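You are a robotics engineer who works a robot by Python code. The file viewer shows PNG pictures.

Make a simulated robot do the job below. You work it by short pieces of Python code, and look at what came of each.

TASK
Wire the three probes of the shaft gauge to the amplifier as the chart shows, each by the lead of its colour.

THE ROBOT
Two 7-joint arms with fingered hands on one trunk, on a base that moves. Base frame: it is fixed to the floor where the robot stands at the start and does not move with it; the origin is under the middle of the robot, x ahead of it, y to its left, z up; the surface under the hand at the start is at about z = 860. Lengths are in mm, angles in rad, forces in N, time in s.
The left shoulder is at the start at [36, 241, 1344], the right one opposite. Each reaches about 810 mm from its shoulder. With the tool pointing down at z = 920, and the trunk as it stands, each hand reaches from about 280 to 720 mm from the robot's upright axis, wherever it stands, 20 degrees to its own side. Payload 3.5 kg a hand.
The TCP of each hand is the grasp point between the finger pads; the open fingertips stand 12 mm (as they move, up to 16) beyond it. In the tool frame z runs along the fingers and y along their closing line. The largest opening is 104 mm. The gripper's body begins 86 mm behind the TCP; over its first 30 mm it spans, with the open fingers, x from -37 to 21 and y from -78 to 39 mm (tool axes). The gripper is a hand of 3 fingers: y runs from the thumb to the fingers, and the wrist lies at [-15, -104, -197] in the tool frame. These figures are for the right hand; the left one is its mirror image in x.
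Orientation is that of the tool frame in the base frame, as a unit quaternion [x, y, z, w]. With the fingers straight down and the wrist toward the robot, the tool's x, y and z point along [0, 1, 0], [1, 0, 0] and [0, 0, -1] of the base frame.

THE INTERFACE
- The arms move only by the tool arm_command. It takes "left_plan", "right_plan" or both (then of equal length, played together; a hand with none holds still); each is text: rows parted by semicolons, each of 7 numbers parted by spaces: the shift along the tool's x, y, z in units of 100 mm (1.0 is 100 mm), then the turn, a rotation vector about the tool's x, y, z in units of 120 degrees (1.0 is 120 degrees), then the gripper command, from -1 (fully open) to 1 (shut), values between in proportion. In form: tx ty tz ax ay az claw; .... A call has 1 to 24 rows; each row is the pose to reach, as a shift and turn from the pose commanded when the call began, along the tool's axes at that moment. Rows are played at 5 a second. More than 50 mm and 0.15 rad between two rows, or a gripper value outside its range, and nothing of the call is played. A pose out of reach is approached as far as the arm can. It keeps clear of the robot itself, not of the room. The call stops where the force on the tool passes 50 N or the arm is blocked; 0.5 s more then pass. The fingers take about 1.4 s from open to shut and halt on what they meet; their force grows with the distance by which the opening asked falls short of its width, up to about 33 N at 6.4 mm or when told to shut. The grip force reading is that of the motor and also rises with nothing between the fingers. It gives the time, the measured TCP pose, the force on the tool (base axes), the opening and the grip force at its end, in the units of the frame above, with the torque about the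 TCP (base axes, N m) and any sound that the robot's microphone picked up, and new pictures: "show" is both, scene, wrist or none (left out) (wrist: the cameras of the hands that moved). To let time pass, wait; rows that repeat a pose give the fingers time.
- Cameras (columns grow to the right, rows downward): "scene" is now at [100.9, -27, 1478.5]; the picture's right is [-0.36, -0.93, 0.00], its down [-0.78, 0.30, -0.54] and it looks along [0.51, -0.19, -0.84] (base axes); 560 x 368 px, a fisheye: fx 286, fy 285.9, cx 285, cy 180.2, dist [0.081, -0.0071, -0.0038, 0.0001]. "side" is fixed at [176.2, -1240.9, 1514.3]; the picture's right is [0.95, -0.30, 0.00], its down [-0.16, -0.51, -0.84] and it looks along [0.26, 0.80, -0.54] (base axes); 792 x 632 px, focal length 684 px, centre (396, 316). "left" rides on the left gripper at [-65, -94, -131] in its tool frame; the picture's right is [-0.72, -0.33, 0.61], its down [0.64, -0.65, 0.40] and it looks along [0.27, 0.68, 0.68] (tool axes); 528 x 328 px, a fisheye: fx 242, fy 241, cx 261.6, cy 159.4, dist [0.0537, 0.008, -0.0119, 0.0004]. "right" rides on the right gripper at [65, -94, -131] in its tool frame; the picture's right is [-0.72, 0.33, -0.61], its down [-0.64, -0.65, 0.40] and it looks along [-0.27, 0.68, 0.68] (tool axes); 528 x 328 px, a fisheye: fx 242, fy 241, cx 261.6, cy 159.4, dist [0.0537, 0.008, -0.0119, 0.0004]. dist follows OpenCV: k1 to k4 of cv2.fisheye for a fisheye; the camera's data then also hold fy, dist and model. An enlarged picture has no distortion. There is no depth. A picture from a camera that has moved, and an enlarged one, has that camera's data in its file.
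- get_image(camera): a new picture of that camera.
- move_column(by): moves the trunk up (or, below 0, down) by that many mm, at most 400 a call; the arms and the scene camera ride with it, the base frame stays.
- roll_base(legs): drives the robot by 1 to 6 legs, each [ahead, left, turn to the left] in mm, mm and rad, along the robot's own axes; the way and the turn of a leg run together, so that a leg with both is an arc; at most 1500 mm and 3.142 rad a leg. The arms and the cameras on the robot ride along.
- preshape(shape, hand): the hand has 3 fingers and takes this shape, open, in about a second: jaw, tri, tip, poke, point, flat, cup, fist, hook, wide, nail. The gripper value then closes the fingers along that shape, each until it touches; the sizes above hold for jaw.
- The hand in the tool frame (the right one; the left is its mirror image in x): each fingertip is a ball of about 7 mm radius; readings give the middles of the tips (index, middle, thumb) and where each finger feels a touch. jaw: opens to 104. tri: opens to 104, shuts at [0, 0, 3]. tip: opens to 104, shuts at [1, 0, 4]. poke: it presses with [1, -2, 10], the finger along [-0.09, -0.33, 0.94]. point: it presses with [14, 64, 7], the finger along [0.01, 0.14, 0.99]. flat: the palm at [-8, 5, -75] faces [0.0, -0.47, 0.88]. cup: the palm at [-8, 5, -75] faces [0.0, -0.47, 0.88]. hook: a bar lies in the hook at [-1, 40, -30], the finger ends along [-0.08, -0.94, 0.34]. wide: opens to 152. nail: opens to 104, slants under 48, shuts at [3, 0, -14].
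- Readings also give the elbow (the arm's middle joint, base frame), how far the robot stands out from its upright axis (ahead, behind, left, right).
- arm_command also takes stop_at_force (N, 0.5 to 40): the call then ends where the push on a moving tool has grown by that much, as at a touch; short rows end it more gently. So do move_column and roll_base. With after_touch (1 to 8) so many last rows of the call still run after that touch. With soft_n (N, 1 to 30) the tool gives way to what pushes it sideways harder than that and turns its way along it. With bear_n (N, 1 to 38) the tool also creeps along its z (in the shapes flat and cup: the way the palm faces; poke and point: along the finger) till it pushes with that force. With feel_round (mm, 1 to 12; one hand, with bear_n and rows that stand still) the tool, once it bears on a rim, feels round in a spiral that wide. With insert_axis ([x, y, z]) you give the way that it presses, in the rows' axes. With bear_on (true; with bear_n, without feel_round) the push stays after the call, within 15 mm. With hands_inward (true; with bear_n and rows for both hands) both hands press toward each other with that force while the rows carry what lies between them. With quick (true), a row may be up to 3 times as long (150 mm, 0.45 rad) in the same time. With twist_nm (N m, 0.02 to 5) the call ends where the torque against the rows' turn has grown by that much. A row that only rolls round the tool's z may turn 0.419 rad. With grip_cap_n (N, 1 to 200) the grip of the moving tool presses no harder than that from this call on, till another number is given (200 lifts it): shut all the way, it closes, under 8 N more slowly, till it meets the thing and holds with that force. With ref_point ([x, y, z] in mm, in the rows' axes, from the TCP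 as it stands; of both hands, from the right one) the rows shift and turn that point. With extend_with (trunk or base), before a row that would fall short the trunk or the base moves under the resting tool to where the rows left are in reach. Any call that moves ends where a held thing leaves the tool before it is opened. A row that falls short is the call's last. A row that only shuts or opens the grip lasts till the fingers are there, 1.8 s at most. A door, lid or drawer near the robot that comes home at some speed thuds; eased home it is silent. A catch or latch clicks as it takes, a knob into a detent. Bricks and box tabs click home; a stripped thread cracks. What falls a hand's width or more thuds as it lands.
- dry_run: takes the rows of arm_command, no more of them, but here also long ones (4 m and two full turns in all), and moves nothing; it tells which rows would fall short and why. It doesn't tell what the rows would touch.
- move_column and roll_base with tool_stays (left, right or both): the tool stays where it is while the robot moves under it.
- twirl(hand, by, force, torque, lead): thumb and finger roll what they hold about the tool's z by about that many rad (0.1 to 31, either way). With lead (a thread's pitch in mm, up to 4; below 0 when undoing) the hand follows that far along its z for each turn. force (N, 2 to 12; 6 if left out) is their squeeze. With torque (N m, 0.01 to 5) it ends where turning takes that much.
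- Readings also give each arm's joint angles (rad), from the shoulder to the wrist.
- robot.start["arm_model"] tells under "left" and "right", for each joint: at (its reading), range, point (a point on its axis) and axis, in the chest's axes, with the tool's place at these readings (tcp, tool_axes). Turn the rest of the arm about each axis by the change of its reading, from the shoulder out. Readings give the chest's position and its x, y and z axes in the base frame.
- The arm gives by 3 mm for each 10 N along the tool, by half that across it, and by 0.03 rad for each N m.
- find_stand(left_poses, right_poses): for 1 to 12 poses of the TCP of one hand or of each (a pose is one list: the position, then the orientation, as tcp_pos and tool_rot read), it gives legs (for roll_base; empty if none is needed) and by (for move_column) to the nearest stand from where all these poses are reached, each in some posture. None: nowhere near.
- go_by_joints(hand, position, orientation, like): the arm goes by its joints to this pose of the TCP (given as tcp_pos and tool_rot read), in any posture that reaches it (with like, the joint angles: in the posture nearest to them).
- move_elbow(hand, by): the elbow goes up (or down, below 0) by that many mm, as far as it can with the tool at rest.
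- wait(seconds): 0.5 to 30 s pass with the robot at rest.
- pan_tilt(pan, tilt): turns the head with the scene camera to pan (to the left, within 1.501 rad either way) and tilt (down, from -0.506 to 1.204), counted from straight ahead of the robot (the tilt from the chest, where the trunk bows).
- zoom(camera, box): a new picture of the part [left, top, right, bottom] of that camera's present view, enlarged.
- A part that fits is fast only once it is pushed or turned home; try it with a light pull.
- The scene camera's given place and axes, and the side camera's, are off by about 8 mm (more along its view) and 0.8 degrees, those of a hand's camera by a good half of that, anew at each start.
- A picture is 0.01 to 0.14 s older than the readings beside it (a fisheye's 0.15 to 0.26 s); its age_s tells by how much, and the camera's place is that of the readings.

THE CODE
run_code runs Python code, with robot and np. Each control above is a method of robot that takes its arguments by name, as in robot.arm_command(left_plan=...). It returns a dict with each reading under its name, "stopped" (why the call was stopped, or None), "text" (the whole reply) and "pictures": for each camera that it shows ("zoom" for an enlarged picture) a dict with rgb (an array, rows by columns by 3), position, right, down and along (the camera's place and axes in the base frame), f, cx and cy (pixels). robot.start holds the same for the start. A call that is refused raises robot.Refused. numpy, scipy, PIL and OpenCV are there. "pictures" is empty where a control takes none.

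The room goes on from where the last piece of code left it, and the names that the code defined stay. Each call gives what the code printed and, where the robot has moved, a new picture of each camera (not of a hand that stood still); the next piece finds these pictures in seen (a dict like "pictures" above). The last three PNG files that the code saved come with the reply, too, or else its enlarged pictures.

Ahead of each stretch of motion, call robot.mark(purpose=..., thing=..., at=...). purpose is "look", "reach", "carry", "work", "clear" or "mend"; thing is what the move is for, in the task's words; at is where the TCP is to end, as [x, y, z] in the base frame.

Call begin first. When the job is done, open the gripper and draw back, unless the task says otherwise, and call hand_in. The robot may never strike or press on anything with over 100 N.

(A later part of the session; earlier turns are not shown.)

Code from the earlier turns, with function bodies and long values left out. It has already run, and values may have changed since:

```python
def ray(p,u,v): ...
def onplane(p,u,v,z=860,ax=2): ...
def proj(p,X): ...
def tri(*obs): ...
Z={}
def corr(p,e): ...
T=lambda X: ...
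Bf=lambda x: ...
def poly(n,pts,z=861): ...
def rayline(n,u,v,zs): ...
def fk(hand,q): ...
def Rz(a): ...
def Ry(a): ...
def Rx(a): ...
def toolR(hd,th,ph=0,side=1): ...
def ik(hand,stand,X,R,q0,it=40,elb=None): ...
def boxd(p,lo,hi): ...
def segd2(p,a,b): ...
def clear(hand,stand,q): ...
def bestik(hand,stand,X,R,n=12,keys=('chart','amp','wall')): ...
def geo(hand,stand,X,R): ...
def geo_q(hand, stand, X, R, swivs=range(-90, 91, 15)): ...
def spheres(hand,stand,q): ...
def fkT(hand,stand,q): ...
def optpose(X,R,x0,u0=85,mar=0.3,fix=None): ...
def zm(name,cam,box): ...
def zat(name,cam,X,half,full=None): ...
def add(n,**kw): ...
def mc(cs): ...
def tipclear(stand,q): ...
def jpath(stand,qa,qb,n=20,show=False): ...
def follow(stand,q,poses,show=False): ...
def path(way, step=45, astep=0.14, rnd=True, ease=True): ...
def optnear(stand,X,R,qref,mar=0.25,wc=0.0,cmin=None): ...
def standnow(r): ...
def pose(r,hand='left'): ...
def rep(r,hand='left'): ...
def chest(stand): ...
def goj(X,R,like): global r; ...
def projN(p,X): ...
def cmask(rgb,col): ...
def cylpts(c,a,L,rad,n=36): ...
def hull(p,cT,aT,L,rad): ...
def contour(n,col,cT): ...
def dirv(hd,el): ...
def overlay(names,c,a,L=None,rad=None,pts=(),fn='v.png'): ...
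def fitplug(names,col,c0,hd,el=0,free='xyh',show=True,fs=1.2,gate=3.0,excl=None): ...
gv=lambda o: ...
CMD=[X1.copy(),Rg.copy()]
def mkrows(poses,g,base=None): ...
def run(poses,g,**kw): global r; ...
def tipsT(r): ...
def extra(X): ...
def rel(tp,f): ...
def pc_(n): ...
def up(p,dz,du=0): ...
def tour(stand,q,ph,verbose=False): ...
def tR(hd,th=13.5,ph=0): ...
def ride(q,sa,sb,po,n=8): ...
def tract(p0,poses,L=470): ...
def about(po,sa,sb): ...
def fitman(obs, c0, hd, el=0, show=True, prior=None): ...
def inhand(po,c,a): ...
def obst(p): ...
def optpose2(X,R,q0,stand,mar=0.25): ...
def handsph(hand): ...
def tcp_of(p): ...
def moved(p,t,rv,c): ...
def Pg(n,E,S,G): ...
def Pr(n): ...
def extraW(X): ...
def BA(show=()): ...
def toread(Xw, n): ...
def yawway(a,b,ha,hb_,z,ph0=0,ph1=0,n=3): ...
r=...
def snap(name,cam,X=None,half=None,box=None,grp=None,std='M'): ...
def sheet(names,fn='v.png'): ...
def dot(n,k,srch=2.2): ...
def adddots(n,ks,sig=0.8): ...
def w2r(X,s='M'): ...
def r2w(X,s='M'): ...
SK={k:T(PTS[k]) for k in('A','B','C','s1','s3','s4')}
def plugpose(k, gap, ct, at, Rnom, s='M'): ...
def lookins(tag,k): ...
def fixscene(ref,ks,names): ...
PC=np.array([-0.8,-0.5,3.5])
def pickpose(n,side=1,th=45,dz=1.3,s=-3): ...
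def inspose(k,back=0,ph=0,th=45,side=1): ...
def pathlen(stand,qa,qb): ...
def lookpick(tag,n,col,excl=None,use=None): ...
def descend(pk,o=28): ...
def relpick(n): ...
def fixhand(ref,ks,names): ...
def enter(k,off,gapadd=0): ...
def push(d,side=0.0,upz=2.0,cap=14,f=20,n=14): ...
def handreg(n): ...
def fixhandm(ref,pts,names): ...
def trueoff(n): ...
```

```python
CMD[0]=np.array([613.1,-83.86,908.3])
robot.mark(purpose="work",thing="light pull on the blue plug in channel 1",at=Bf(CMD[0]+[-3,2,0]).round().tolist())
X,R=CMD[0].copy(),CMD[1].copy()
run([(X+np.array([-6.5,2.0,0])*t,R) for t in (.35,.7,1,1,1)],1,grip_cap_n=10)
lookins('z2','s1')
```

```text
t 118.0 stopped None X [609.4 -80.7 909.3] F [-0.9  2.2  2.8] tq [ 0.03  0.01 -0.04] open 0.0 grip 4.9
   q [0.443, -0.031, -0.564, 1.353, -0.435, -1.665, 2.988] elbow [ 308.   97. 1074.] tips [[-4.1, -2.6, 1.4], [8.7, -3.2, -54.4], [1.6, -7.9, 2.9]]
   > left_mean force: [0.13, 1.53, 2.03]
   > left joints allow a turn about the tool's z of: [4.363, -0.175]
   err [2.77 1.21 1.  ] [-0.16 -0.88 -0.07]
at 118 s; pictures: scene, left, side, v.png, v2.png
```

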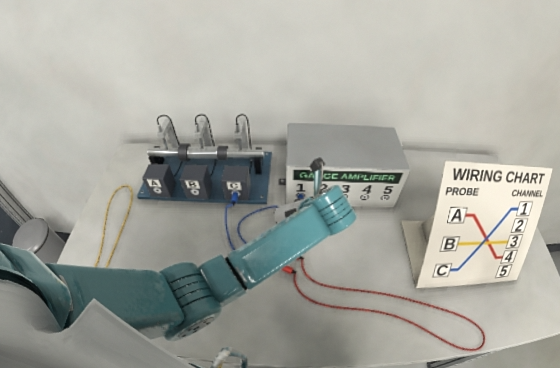

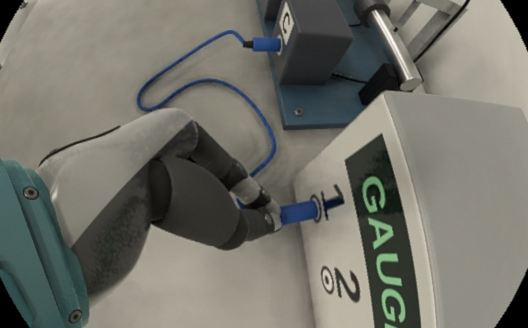

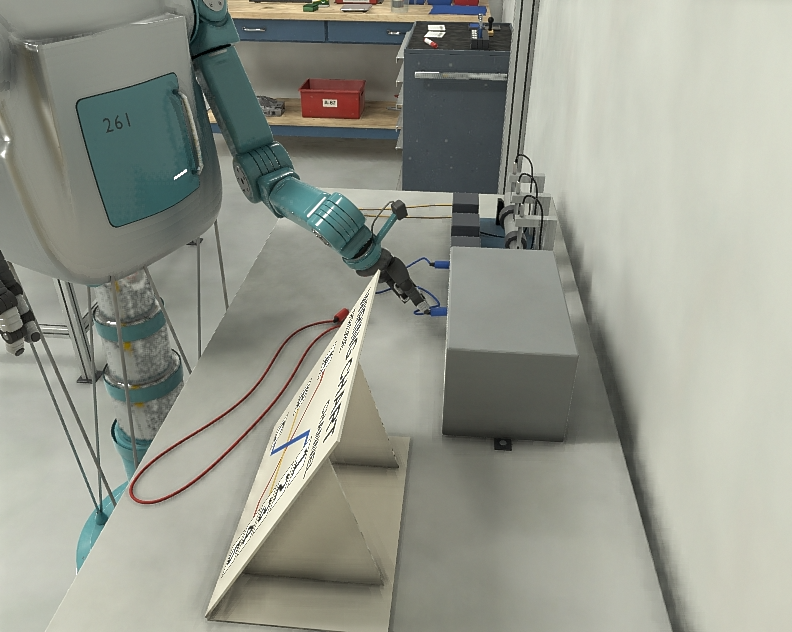

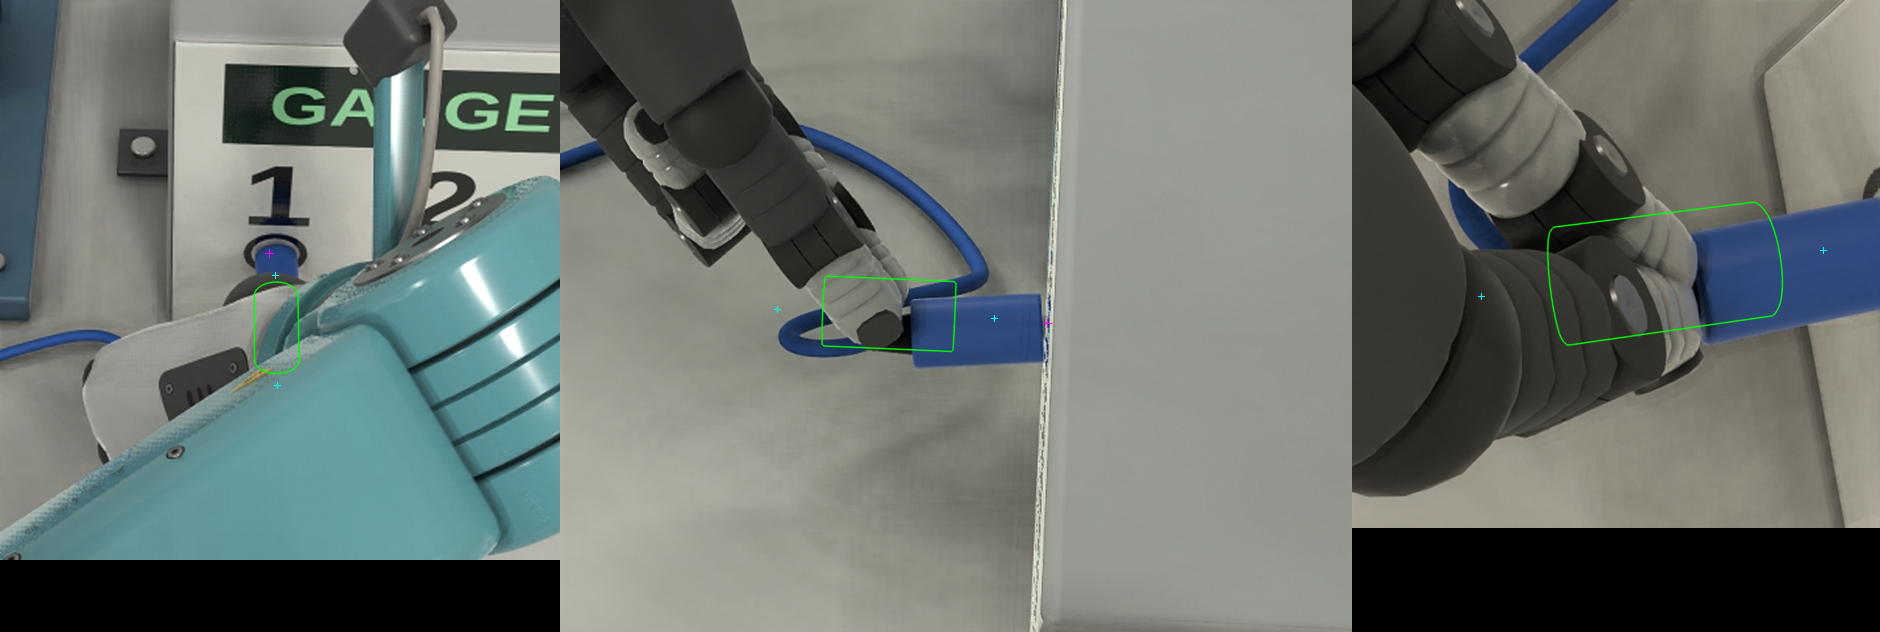

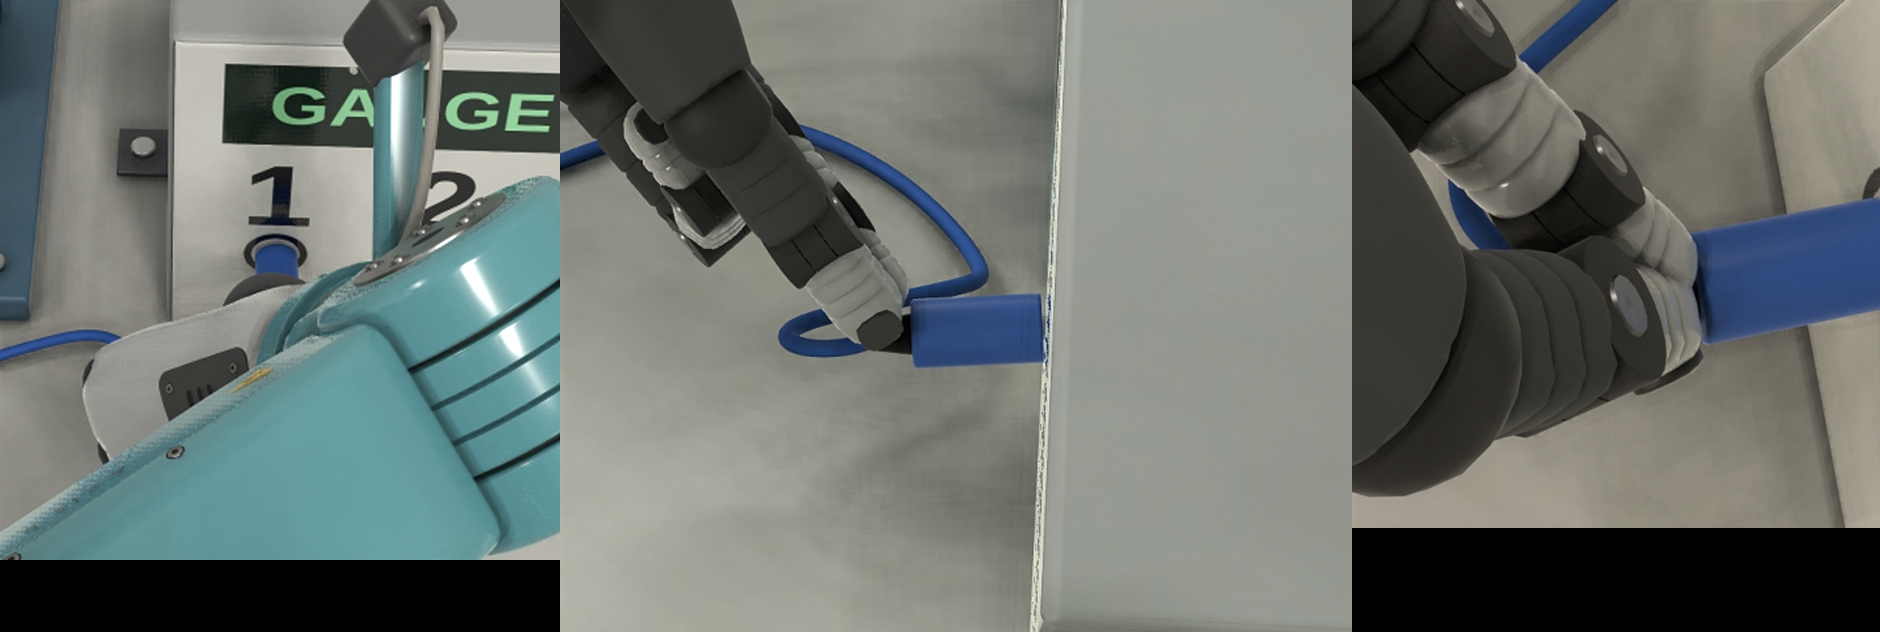

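```python
X,R=CMD[0].copy(),CMD[1].copy()
Xm,Rm=pose(r)
print('pinch centre now',r2w(Xm+Rm@PC),[r2w(t).round(1) for t in tipsT(r)[[0,2]]])
robot.mark(purpose="reach",thing="blue plug in channel 1 (body, for the light pull)",at=Bf(X+[14,0,-1]).round().tolist())
run([(X,R)],gv(28))
lookins('z3','s1')
Xm,Rm=pose(r)
print('pinch centre now',r2w(Xm+Rm@PC),[r2w(t).round(1) for t in tipsT(r)[[0,2]]])
```

```text
pinch centre now [612.56 -84.16 907.66] [array([613.7, -84.1, 912. ]), array([611.4, -91.5, 910.1])]
t 119.3 stopped None X [608.9 -81.8 908.9] F [-1.3  0.8 -0.1] tq [-0.01 -0.   -0.03] open 29.3 grip 0.1
   q [0.443, -0.031, -0.564, 1.349, -0.435, -1.662, 2.99] elbow [ 308.   97. 1074.] tips [[0.1, 21.7, 4.0], [8.3, -3.2, -46.6], [0.0, -21.7, 2.4]]
   > left_mean force: [-0.04, 0.52, 0.89]
   > left joints allow a turn about the tool's z of: [4.363, -0.175]
   err [2.29 0.03 0.6 ] [-0.16 -0.88 -0.07]
pinch centre now [612.08 -85.34 907.26] [array([608.9, -66.4, 896. ]), array([ 613.5, -103.9,  917.5])]
at 119 s; pictures: scene, left, side, v.png, v2.png
```

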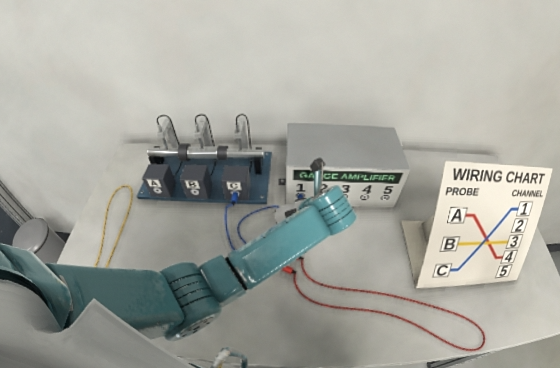

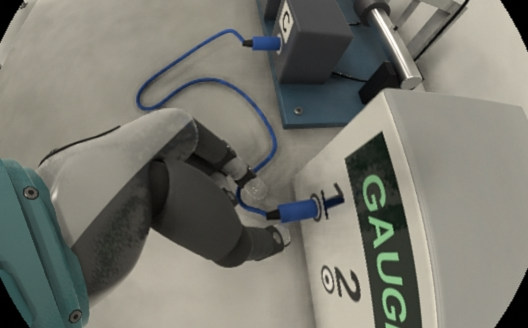

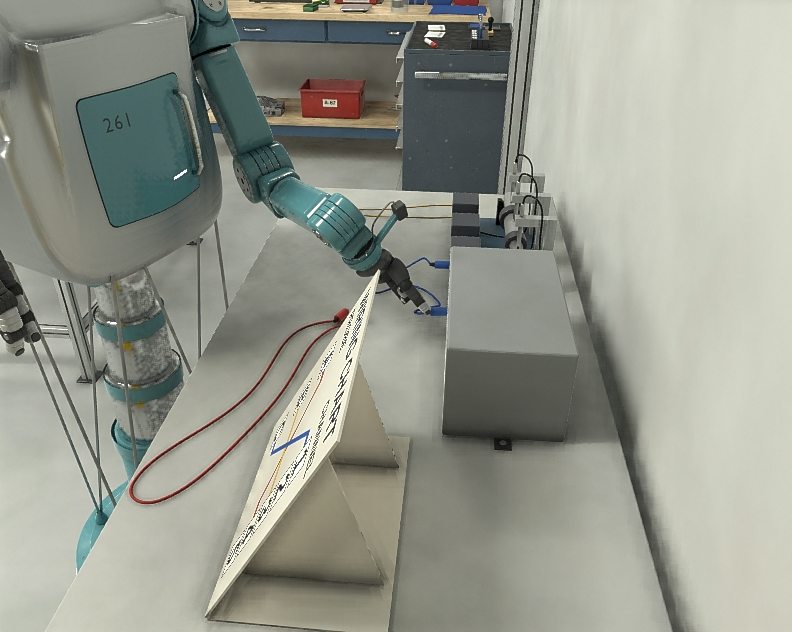

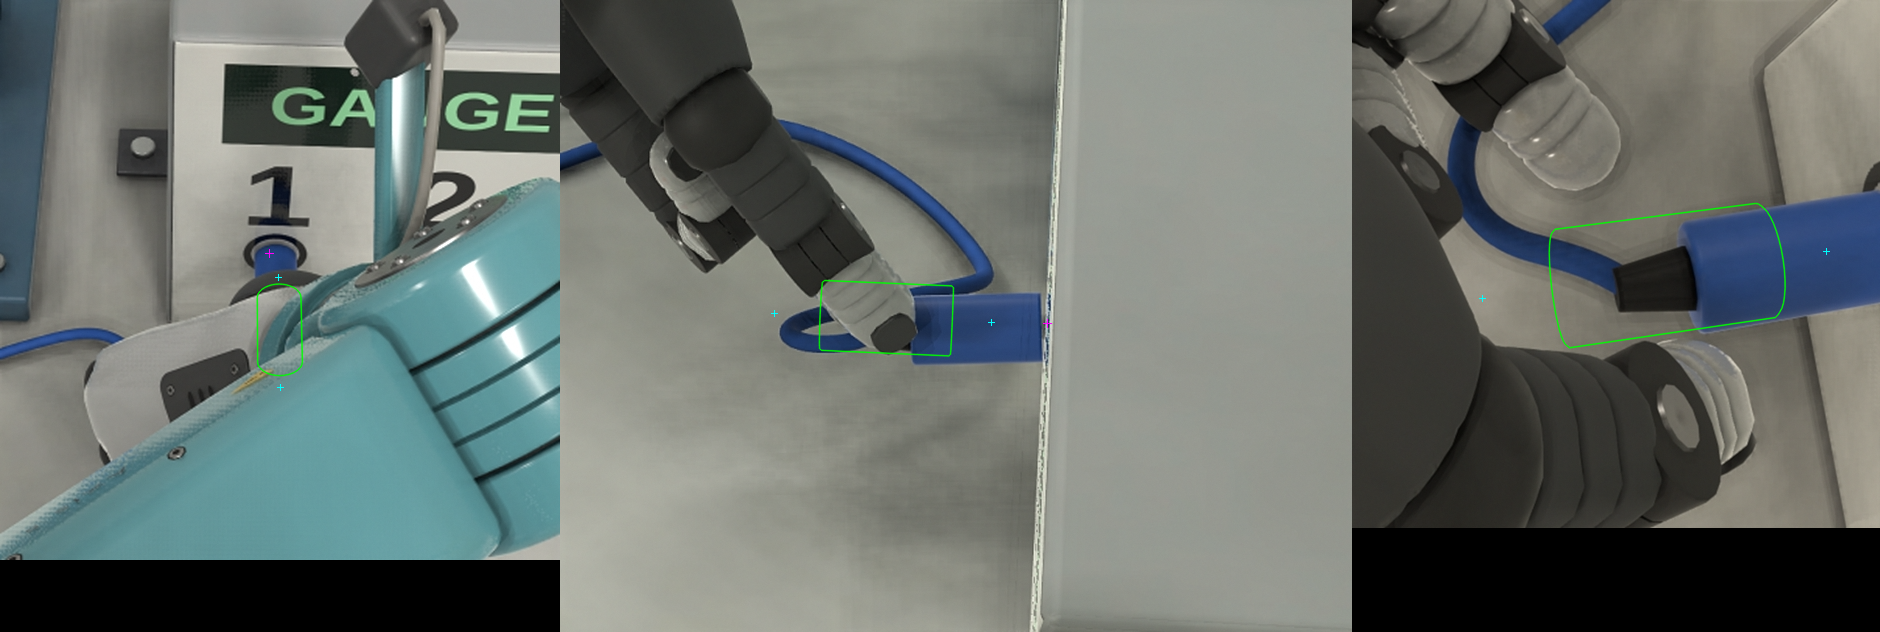

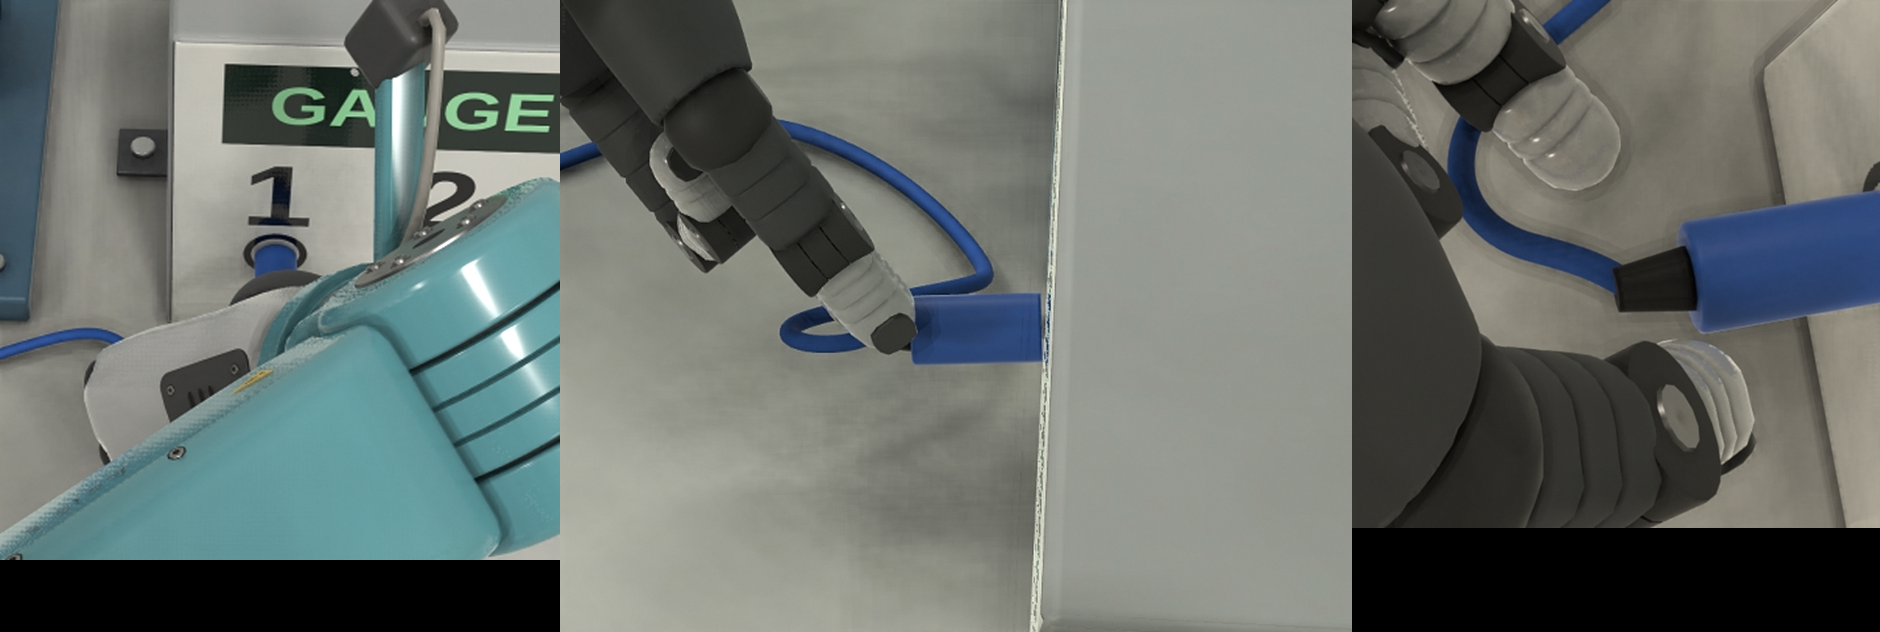

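```python
snap('sideq1','side',SK['s1']+[-14,0,0],22);snap('sideq2','side',SK['C']+[-14,0,0],22)
snap('lq_p','left',SK['s1']+[-8,0,0],30);snap('lq_c','left',SK['C']+[-12,0,0],30)
from PIL import Image
def big(name,X,half,cam='side',sc=4):
    im=Z[name]['rgb'];return im
ims=[Z[n]['rgb'] for n in ['sidez1','sidez2','sidez3']]
print([i.shape for i in ims],Z['sideq1']['rgb'].shape)
cr=[Image.fromarray(i[270:390,330:510]).resize((720,480),Image.BICUBIC) for i in ims]
W=Image.new('RGB',(720,1440));[W.paste(c,(0,480*i)) for i,c in enumerate(cr)];W.save('c.png')
sheet(['sideq1','sideq2','lq_p','lq_c'],'v.png')
```

```text
[(632, 792, 3), (632, 792, 3), (632, 792, 3)] (632, 792, 3)
at 119 s; pictures: c.png
```

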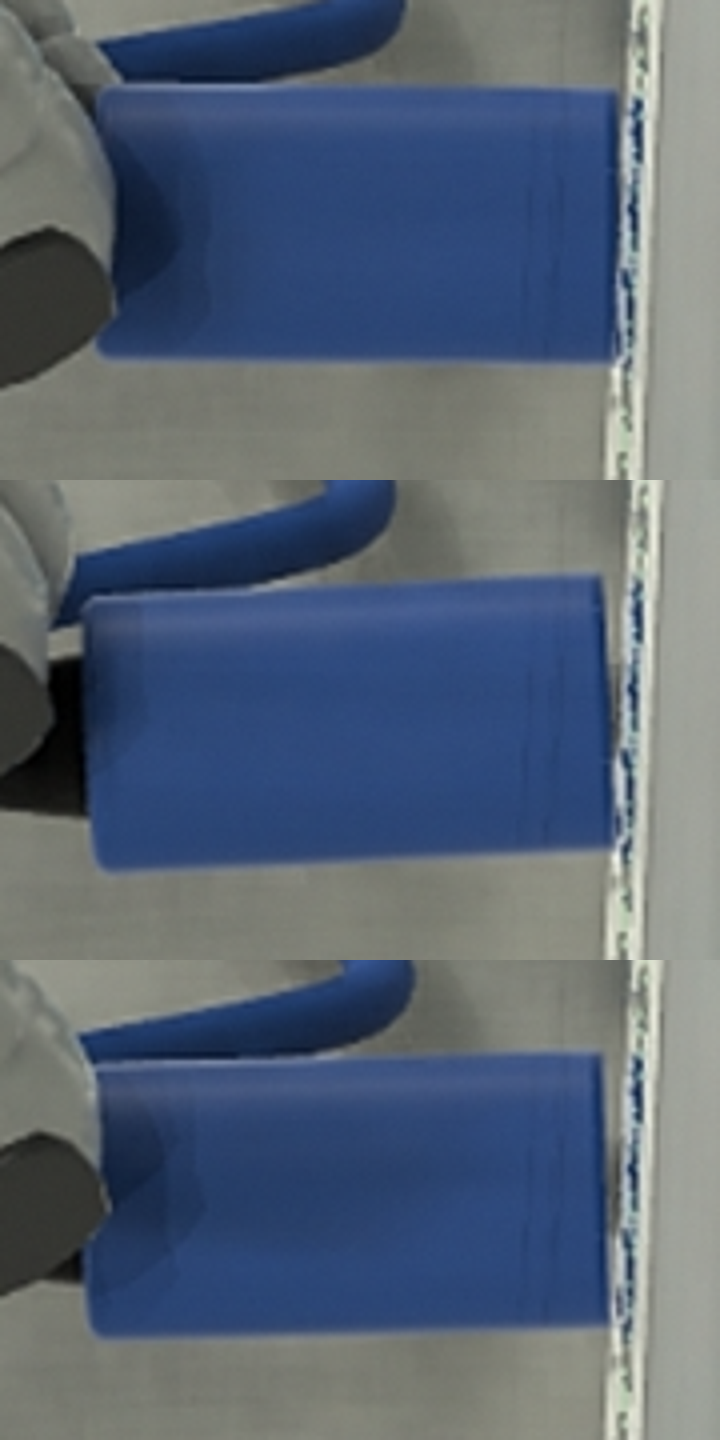

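```python
X,R=CMD[0].copy(),CMD[1].copy()
tg=X+[18.5,0.3,-2.6]
print(follow(standnow(r),np.array(r['left_joint angles']),[(tg,R),(tg+[5,0,0],R)]))
run([(X+(tg-X)*t,R) for t in (.25,.6,.9,1)],gv(28))
run([(tg,R)],1,grip_cap_n=9)
lookins('z4','s1')
```

```text
(array([ 0.51, -0.05, -0.53,  1.23, -0.42, -1.61,  2.97]), {'chart': 179, 'amp': 19, 'wall': 266, 'gauge': 86, 'table': 164}, np.float64(0.03))
t 120.4 stopped None X [626.6 -80.9 904.6] F [ 0.6 -0.2 -0.3] tq [-0.02  0.01 -0.04] open 28.1 grip 0.0
   q [0.489, -0.037, -0.541, 1.265, -0.421, -1.613, 2.985] elbow [ 318.   87. 1078.] tips [[0.1, 21.7, 4.0], [8.3, -3.2, -46.6], [0.0, -21.7, 2.4]]
   > left joints allow a turn about the tool's z of: [6.283, -0.349]
   err [ 1.51  0.67 -1.1 ] [-0.2  -0.79 -0.1 ]
t 121.9 stopped None X [628.5 -81.2 905.6] F [0.9 0.7 0. ] tq [-0.01 -0.   -0.03] open 11.3 grip 7.1
   q [0.49, -0.037, -0.541, 1.262, -0.421, -1.609, 2.985] elbow [ 317.   90. 1078.] tips [[-0.6, 10.0, 4.4], [7.6, -3.2, -51.4], [0.1, -15.5, 2.8]]
   > left_mean force: [0.28, 0.08, -0.1]
   > left_touch: [[0.5, 3.7, 3.5], -, [0.2, -10.8, 3.8]]
   > left joints allow a turn about the tool's z of: [6.283, -0.349]
   err [ 3.37  0.37 -0.1 ] [-0.34 -0.73 -0.17]
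at 122 s; pictures: scene, left, side, v.png, v2.png
```

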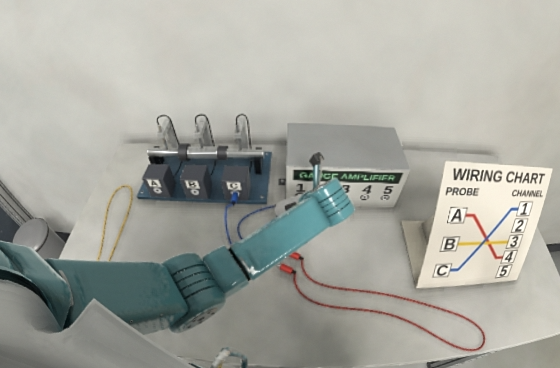

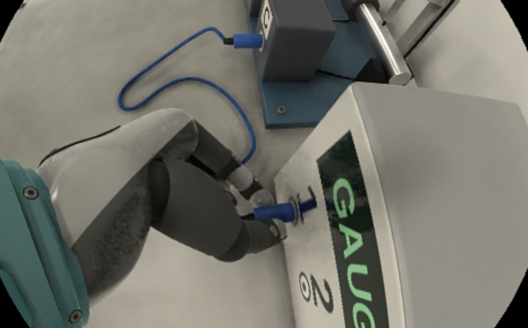

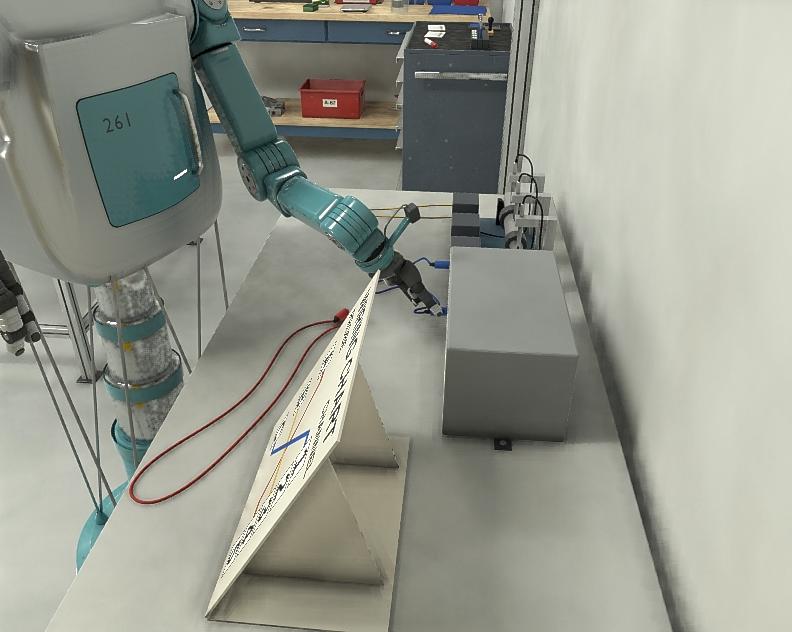

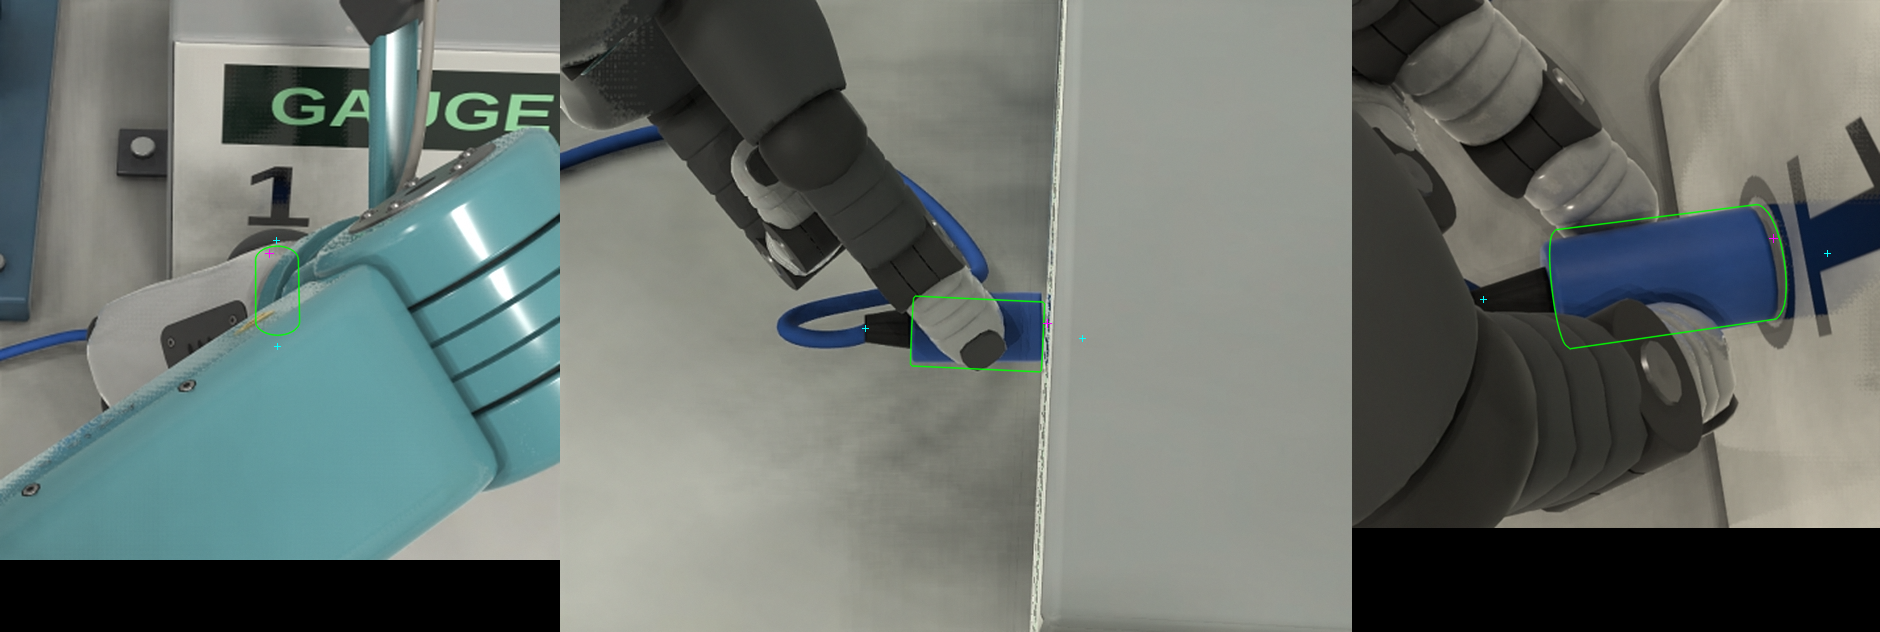

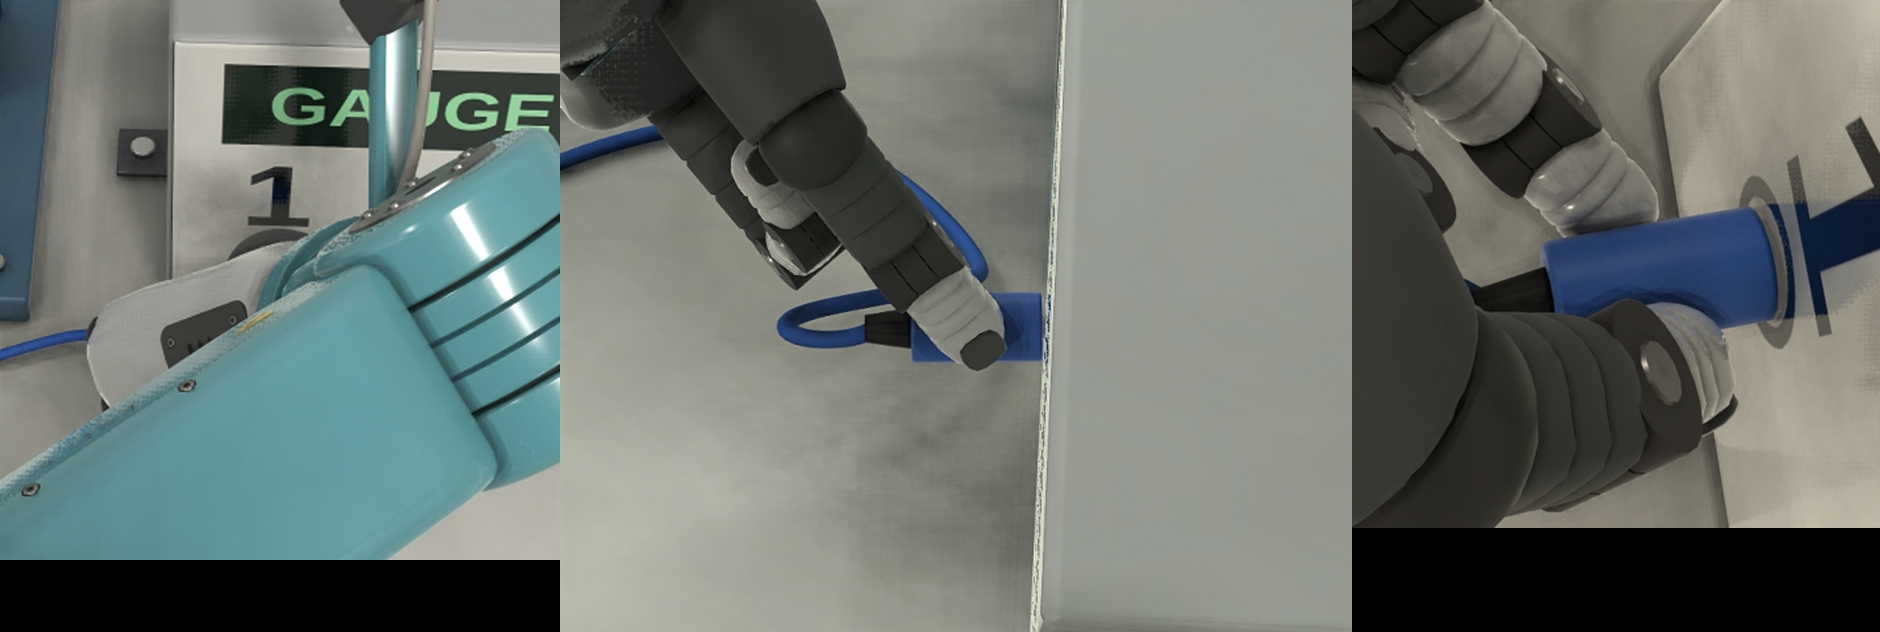

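```python
CMD[:]=pose(r)
X,R=CMD[0].copy(),CMD[1].copy()
robot.mark(purpose="work",thing="press the blue plug home in channel 1 and try it with a light pull",at=Bf(X).round().tolist())
run([(X+np.array([11,-1.2,-0.5])*t,R) for t in (.25,.5,.75,1,1)],1,grip_cap_n=12)
snap('sidez5','side',SK['s1']+[-20,0,0],40)
run([(X+np.array([d,0,0]),R) for d in (6,1,-2.5,-5,-5,-5)],1,grip_cap_n=12)
lookins('z6','s1')
ims=[Z[n]['rgb'] for n in ['sidez4','sidez5','sidez6']]
cr=[Image.fromarray(i[270:390,330:510]).resize((720,480),Image.BICUBIC) for i in ims]
W=Image.new('RGB',(720,1440));[W.paste(c,(0,480*i)) for i,c in enumerate(cr)];W.save('c.png')
```

```text
t 123.1 stopped None X [631.4 -82.1 904.9] F [-12.3   2.5   3.6] tq [-0.    0.01  0.  ] open 9.0 grip 12.2
   q [0.518, -0.03, -0.557, 1.232, -0.389, -1.607, 2.995] elbow [ 327.   85. 1082.] tips [[-0.6, 10.0, 4.4], [7.8, -1.6, -59.8], [2.0, -14.4, 2.1]]
   > left_touch: [[-1.5, 4.8, 3.8], -, [1.1, -8.7, 3.5]]
   > left joints allow a turn about the tool's z of: [6.283, -0.349]
   err [-8.1   0.25 -0.2 ] [ 0.22  0.2  -0.06]
t 124.3 stopped None X [626.2 -82.  906.5] F [ 8.4 -1.   1. ] tq [-0.01 -0.04  0.02] open 8.8 grip 11.9
   q [0.485, -0.026, -0.56, 1.283, -0.412, -1.621, 2.998] elbow [ 317.   93. 1077.] tips [[-2.4, 7.5, 4.2], [7.8, -1.6, -59.8], [-1.3, -16.3, 2.9]]
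   > left_mean force: [8.05, -3.7, 0.12]
   > left_touch: [[-0.8, 3.7, 4.7], -, [-0.7, -11.3, 4.4]]
   > left joints allow a turn about the tool's z of: [4.363, -0.349]
   err [ 2.75 -0.84  0.9 ] [ 0.14 -0.35 -0.02]
at 124 s; pictures: scene, side, v.png, v2.png, c.png
```

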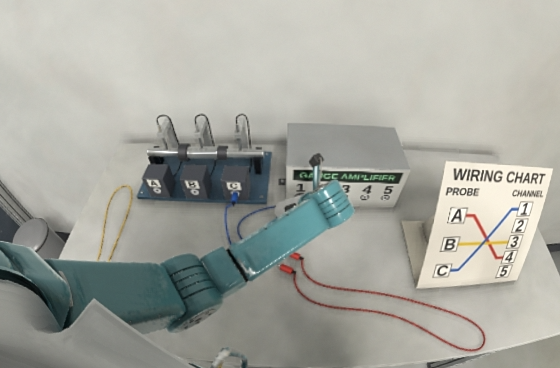

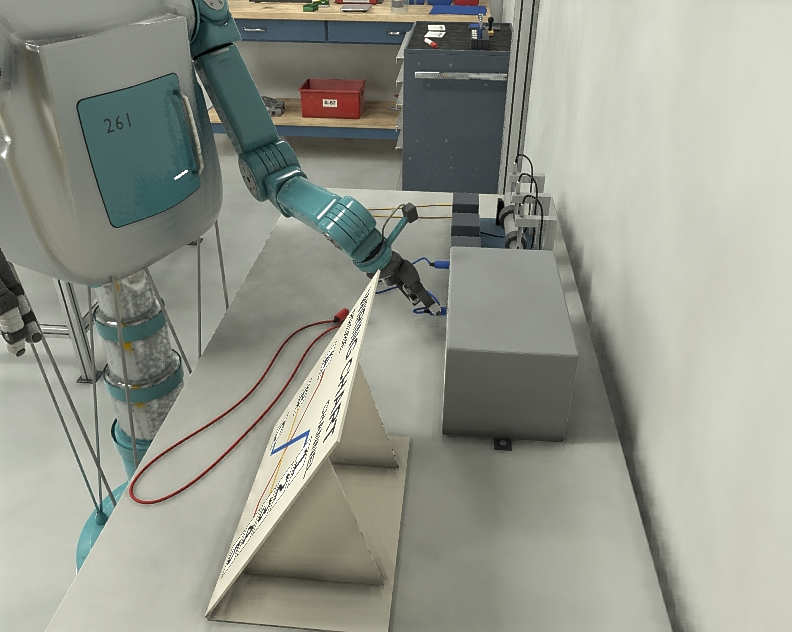

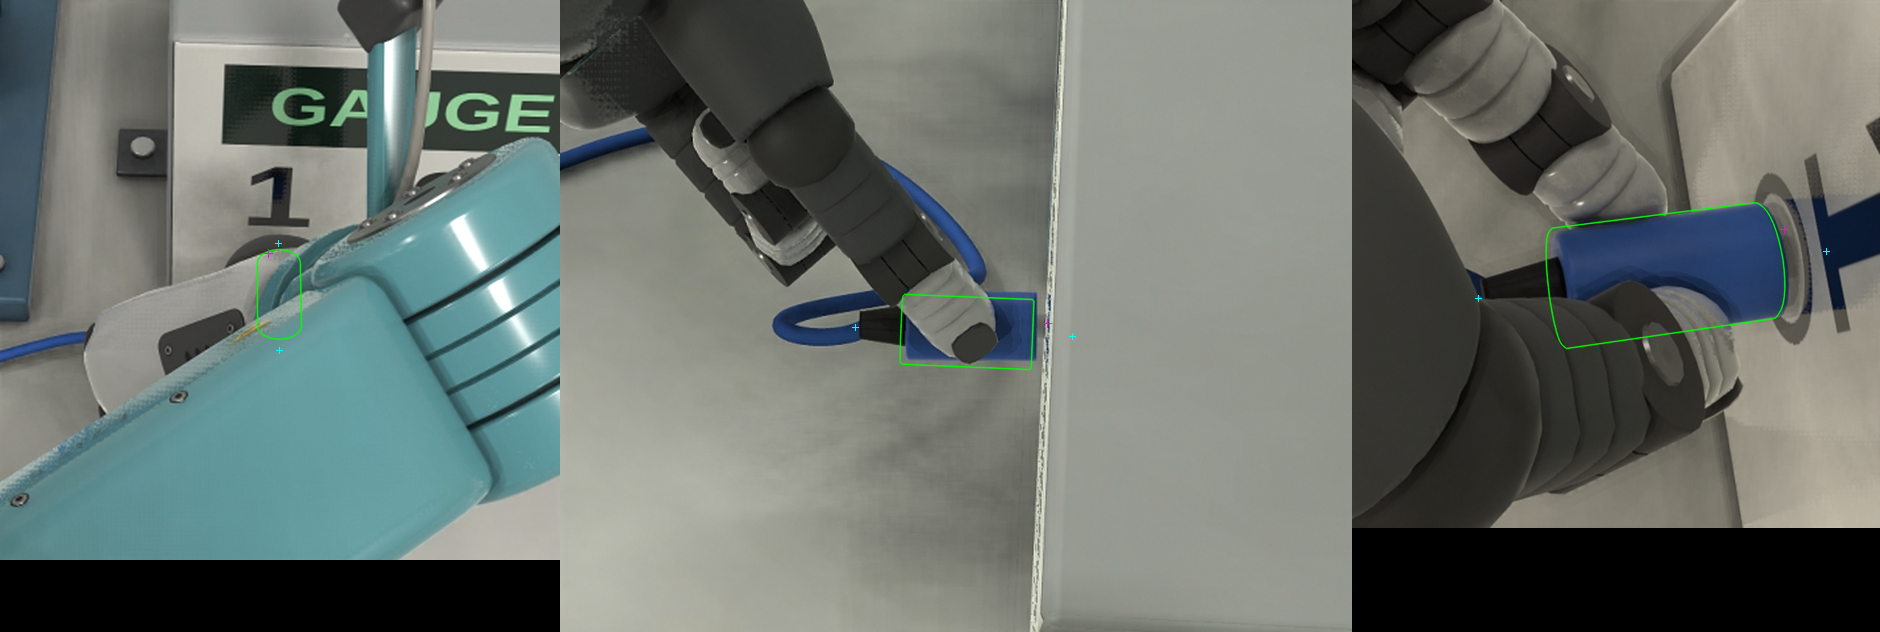

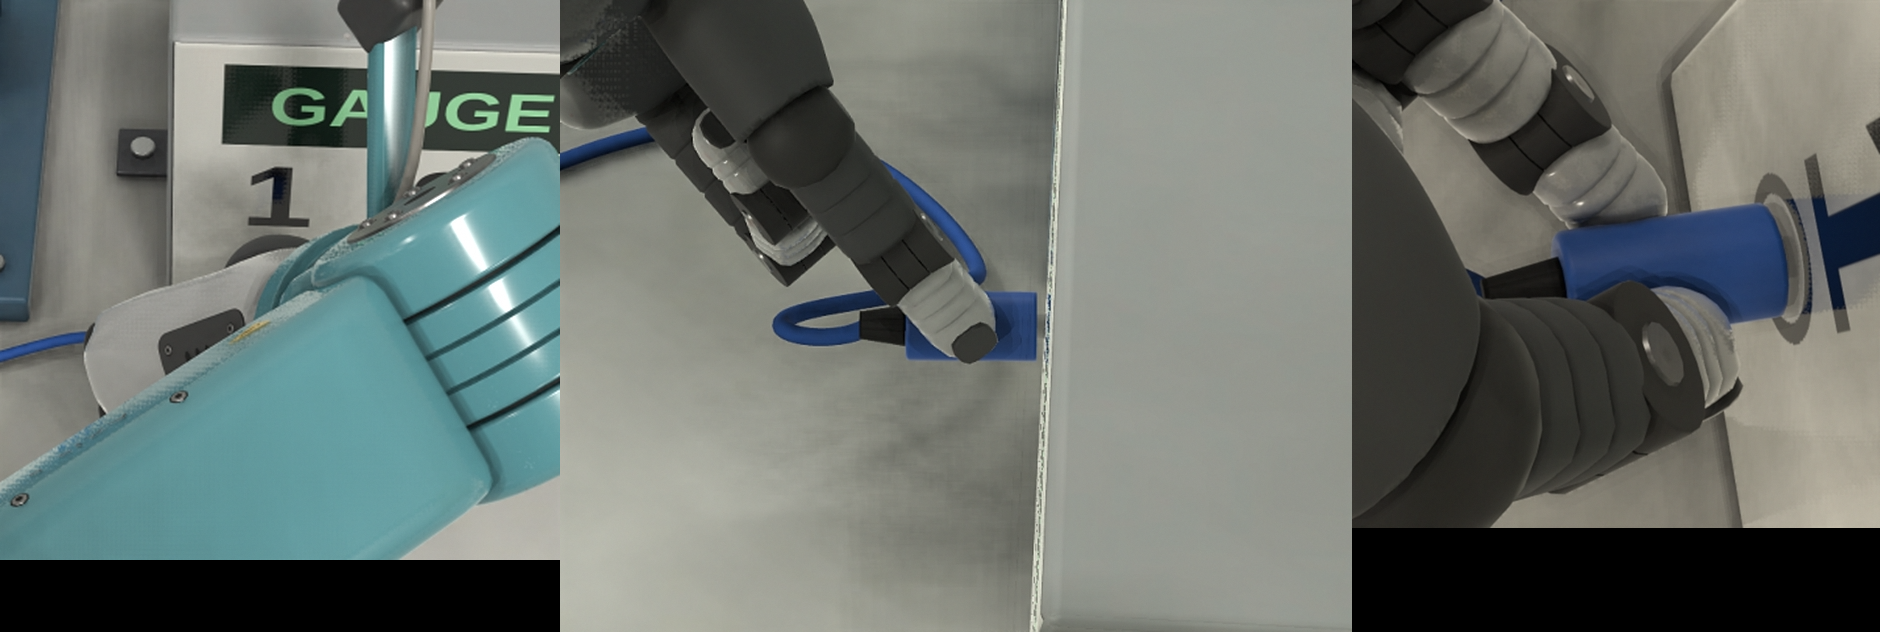

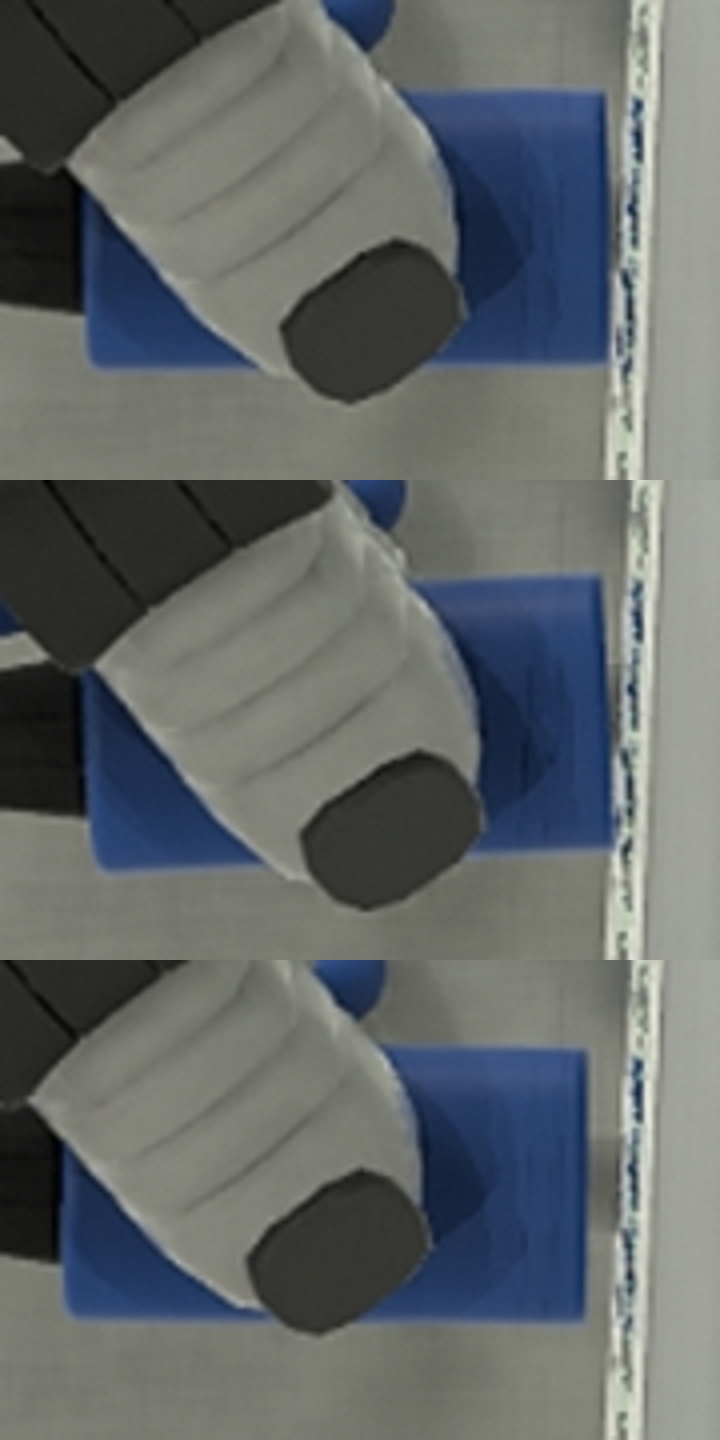

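```python
robot.mark(purpose="work",thing="press the blue plug flush in channel 1",at=Bf(X+[3,0,1]).round().tolist())
run([(X+np.array([d,-d*0.13,0.6+max(d,0)*0.1]),R) for d in (-1,3,7,10,11,11)],1,grip_cap_n=12)
snap('sidez7','side',SK['s1']+[-20,0,0],40)
ims=[Z[n]['rgb'] for n in ['sidez1','sidez7']]
cr=[Image.fromarray(i[270:390,330:510]).resize((720,480),Image.BICUBIC) for i in ims]
W=Image.new('RGB',(720,960));[W.paste(c,(0,480*i)) for i,c in enumerate(cr)];W.save('c.png')
```

```text
t 125.9 stopped None X [633.3 -82.7 905.6] F [-12.3   1.9   2.4] tq [ 0.02  0.02 -0.01] open 10.4 grip 12.3
   q [0.525, -0.019, -0.571, 1.234, -0.374, -1.616, 3.002] elbow [ 329.   92. 1083.] tips [[-1.3, 10.8, 4.0], [7.8, -1.6, -59.8], [2.0, -13.4, 3.0]]
   > left_touch: [[-0.9, 5.9, 3.9], -, [1.9, -9.5, 2.7]]
   > left joints allow a turn about the tool's z of: [6.283, -0.349]
   err [-6.13 -0.1  -1.7 ] [0.25 0.4  0.05]
at 126 s; pictures: scene, left, side, c.png
```

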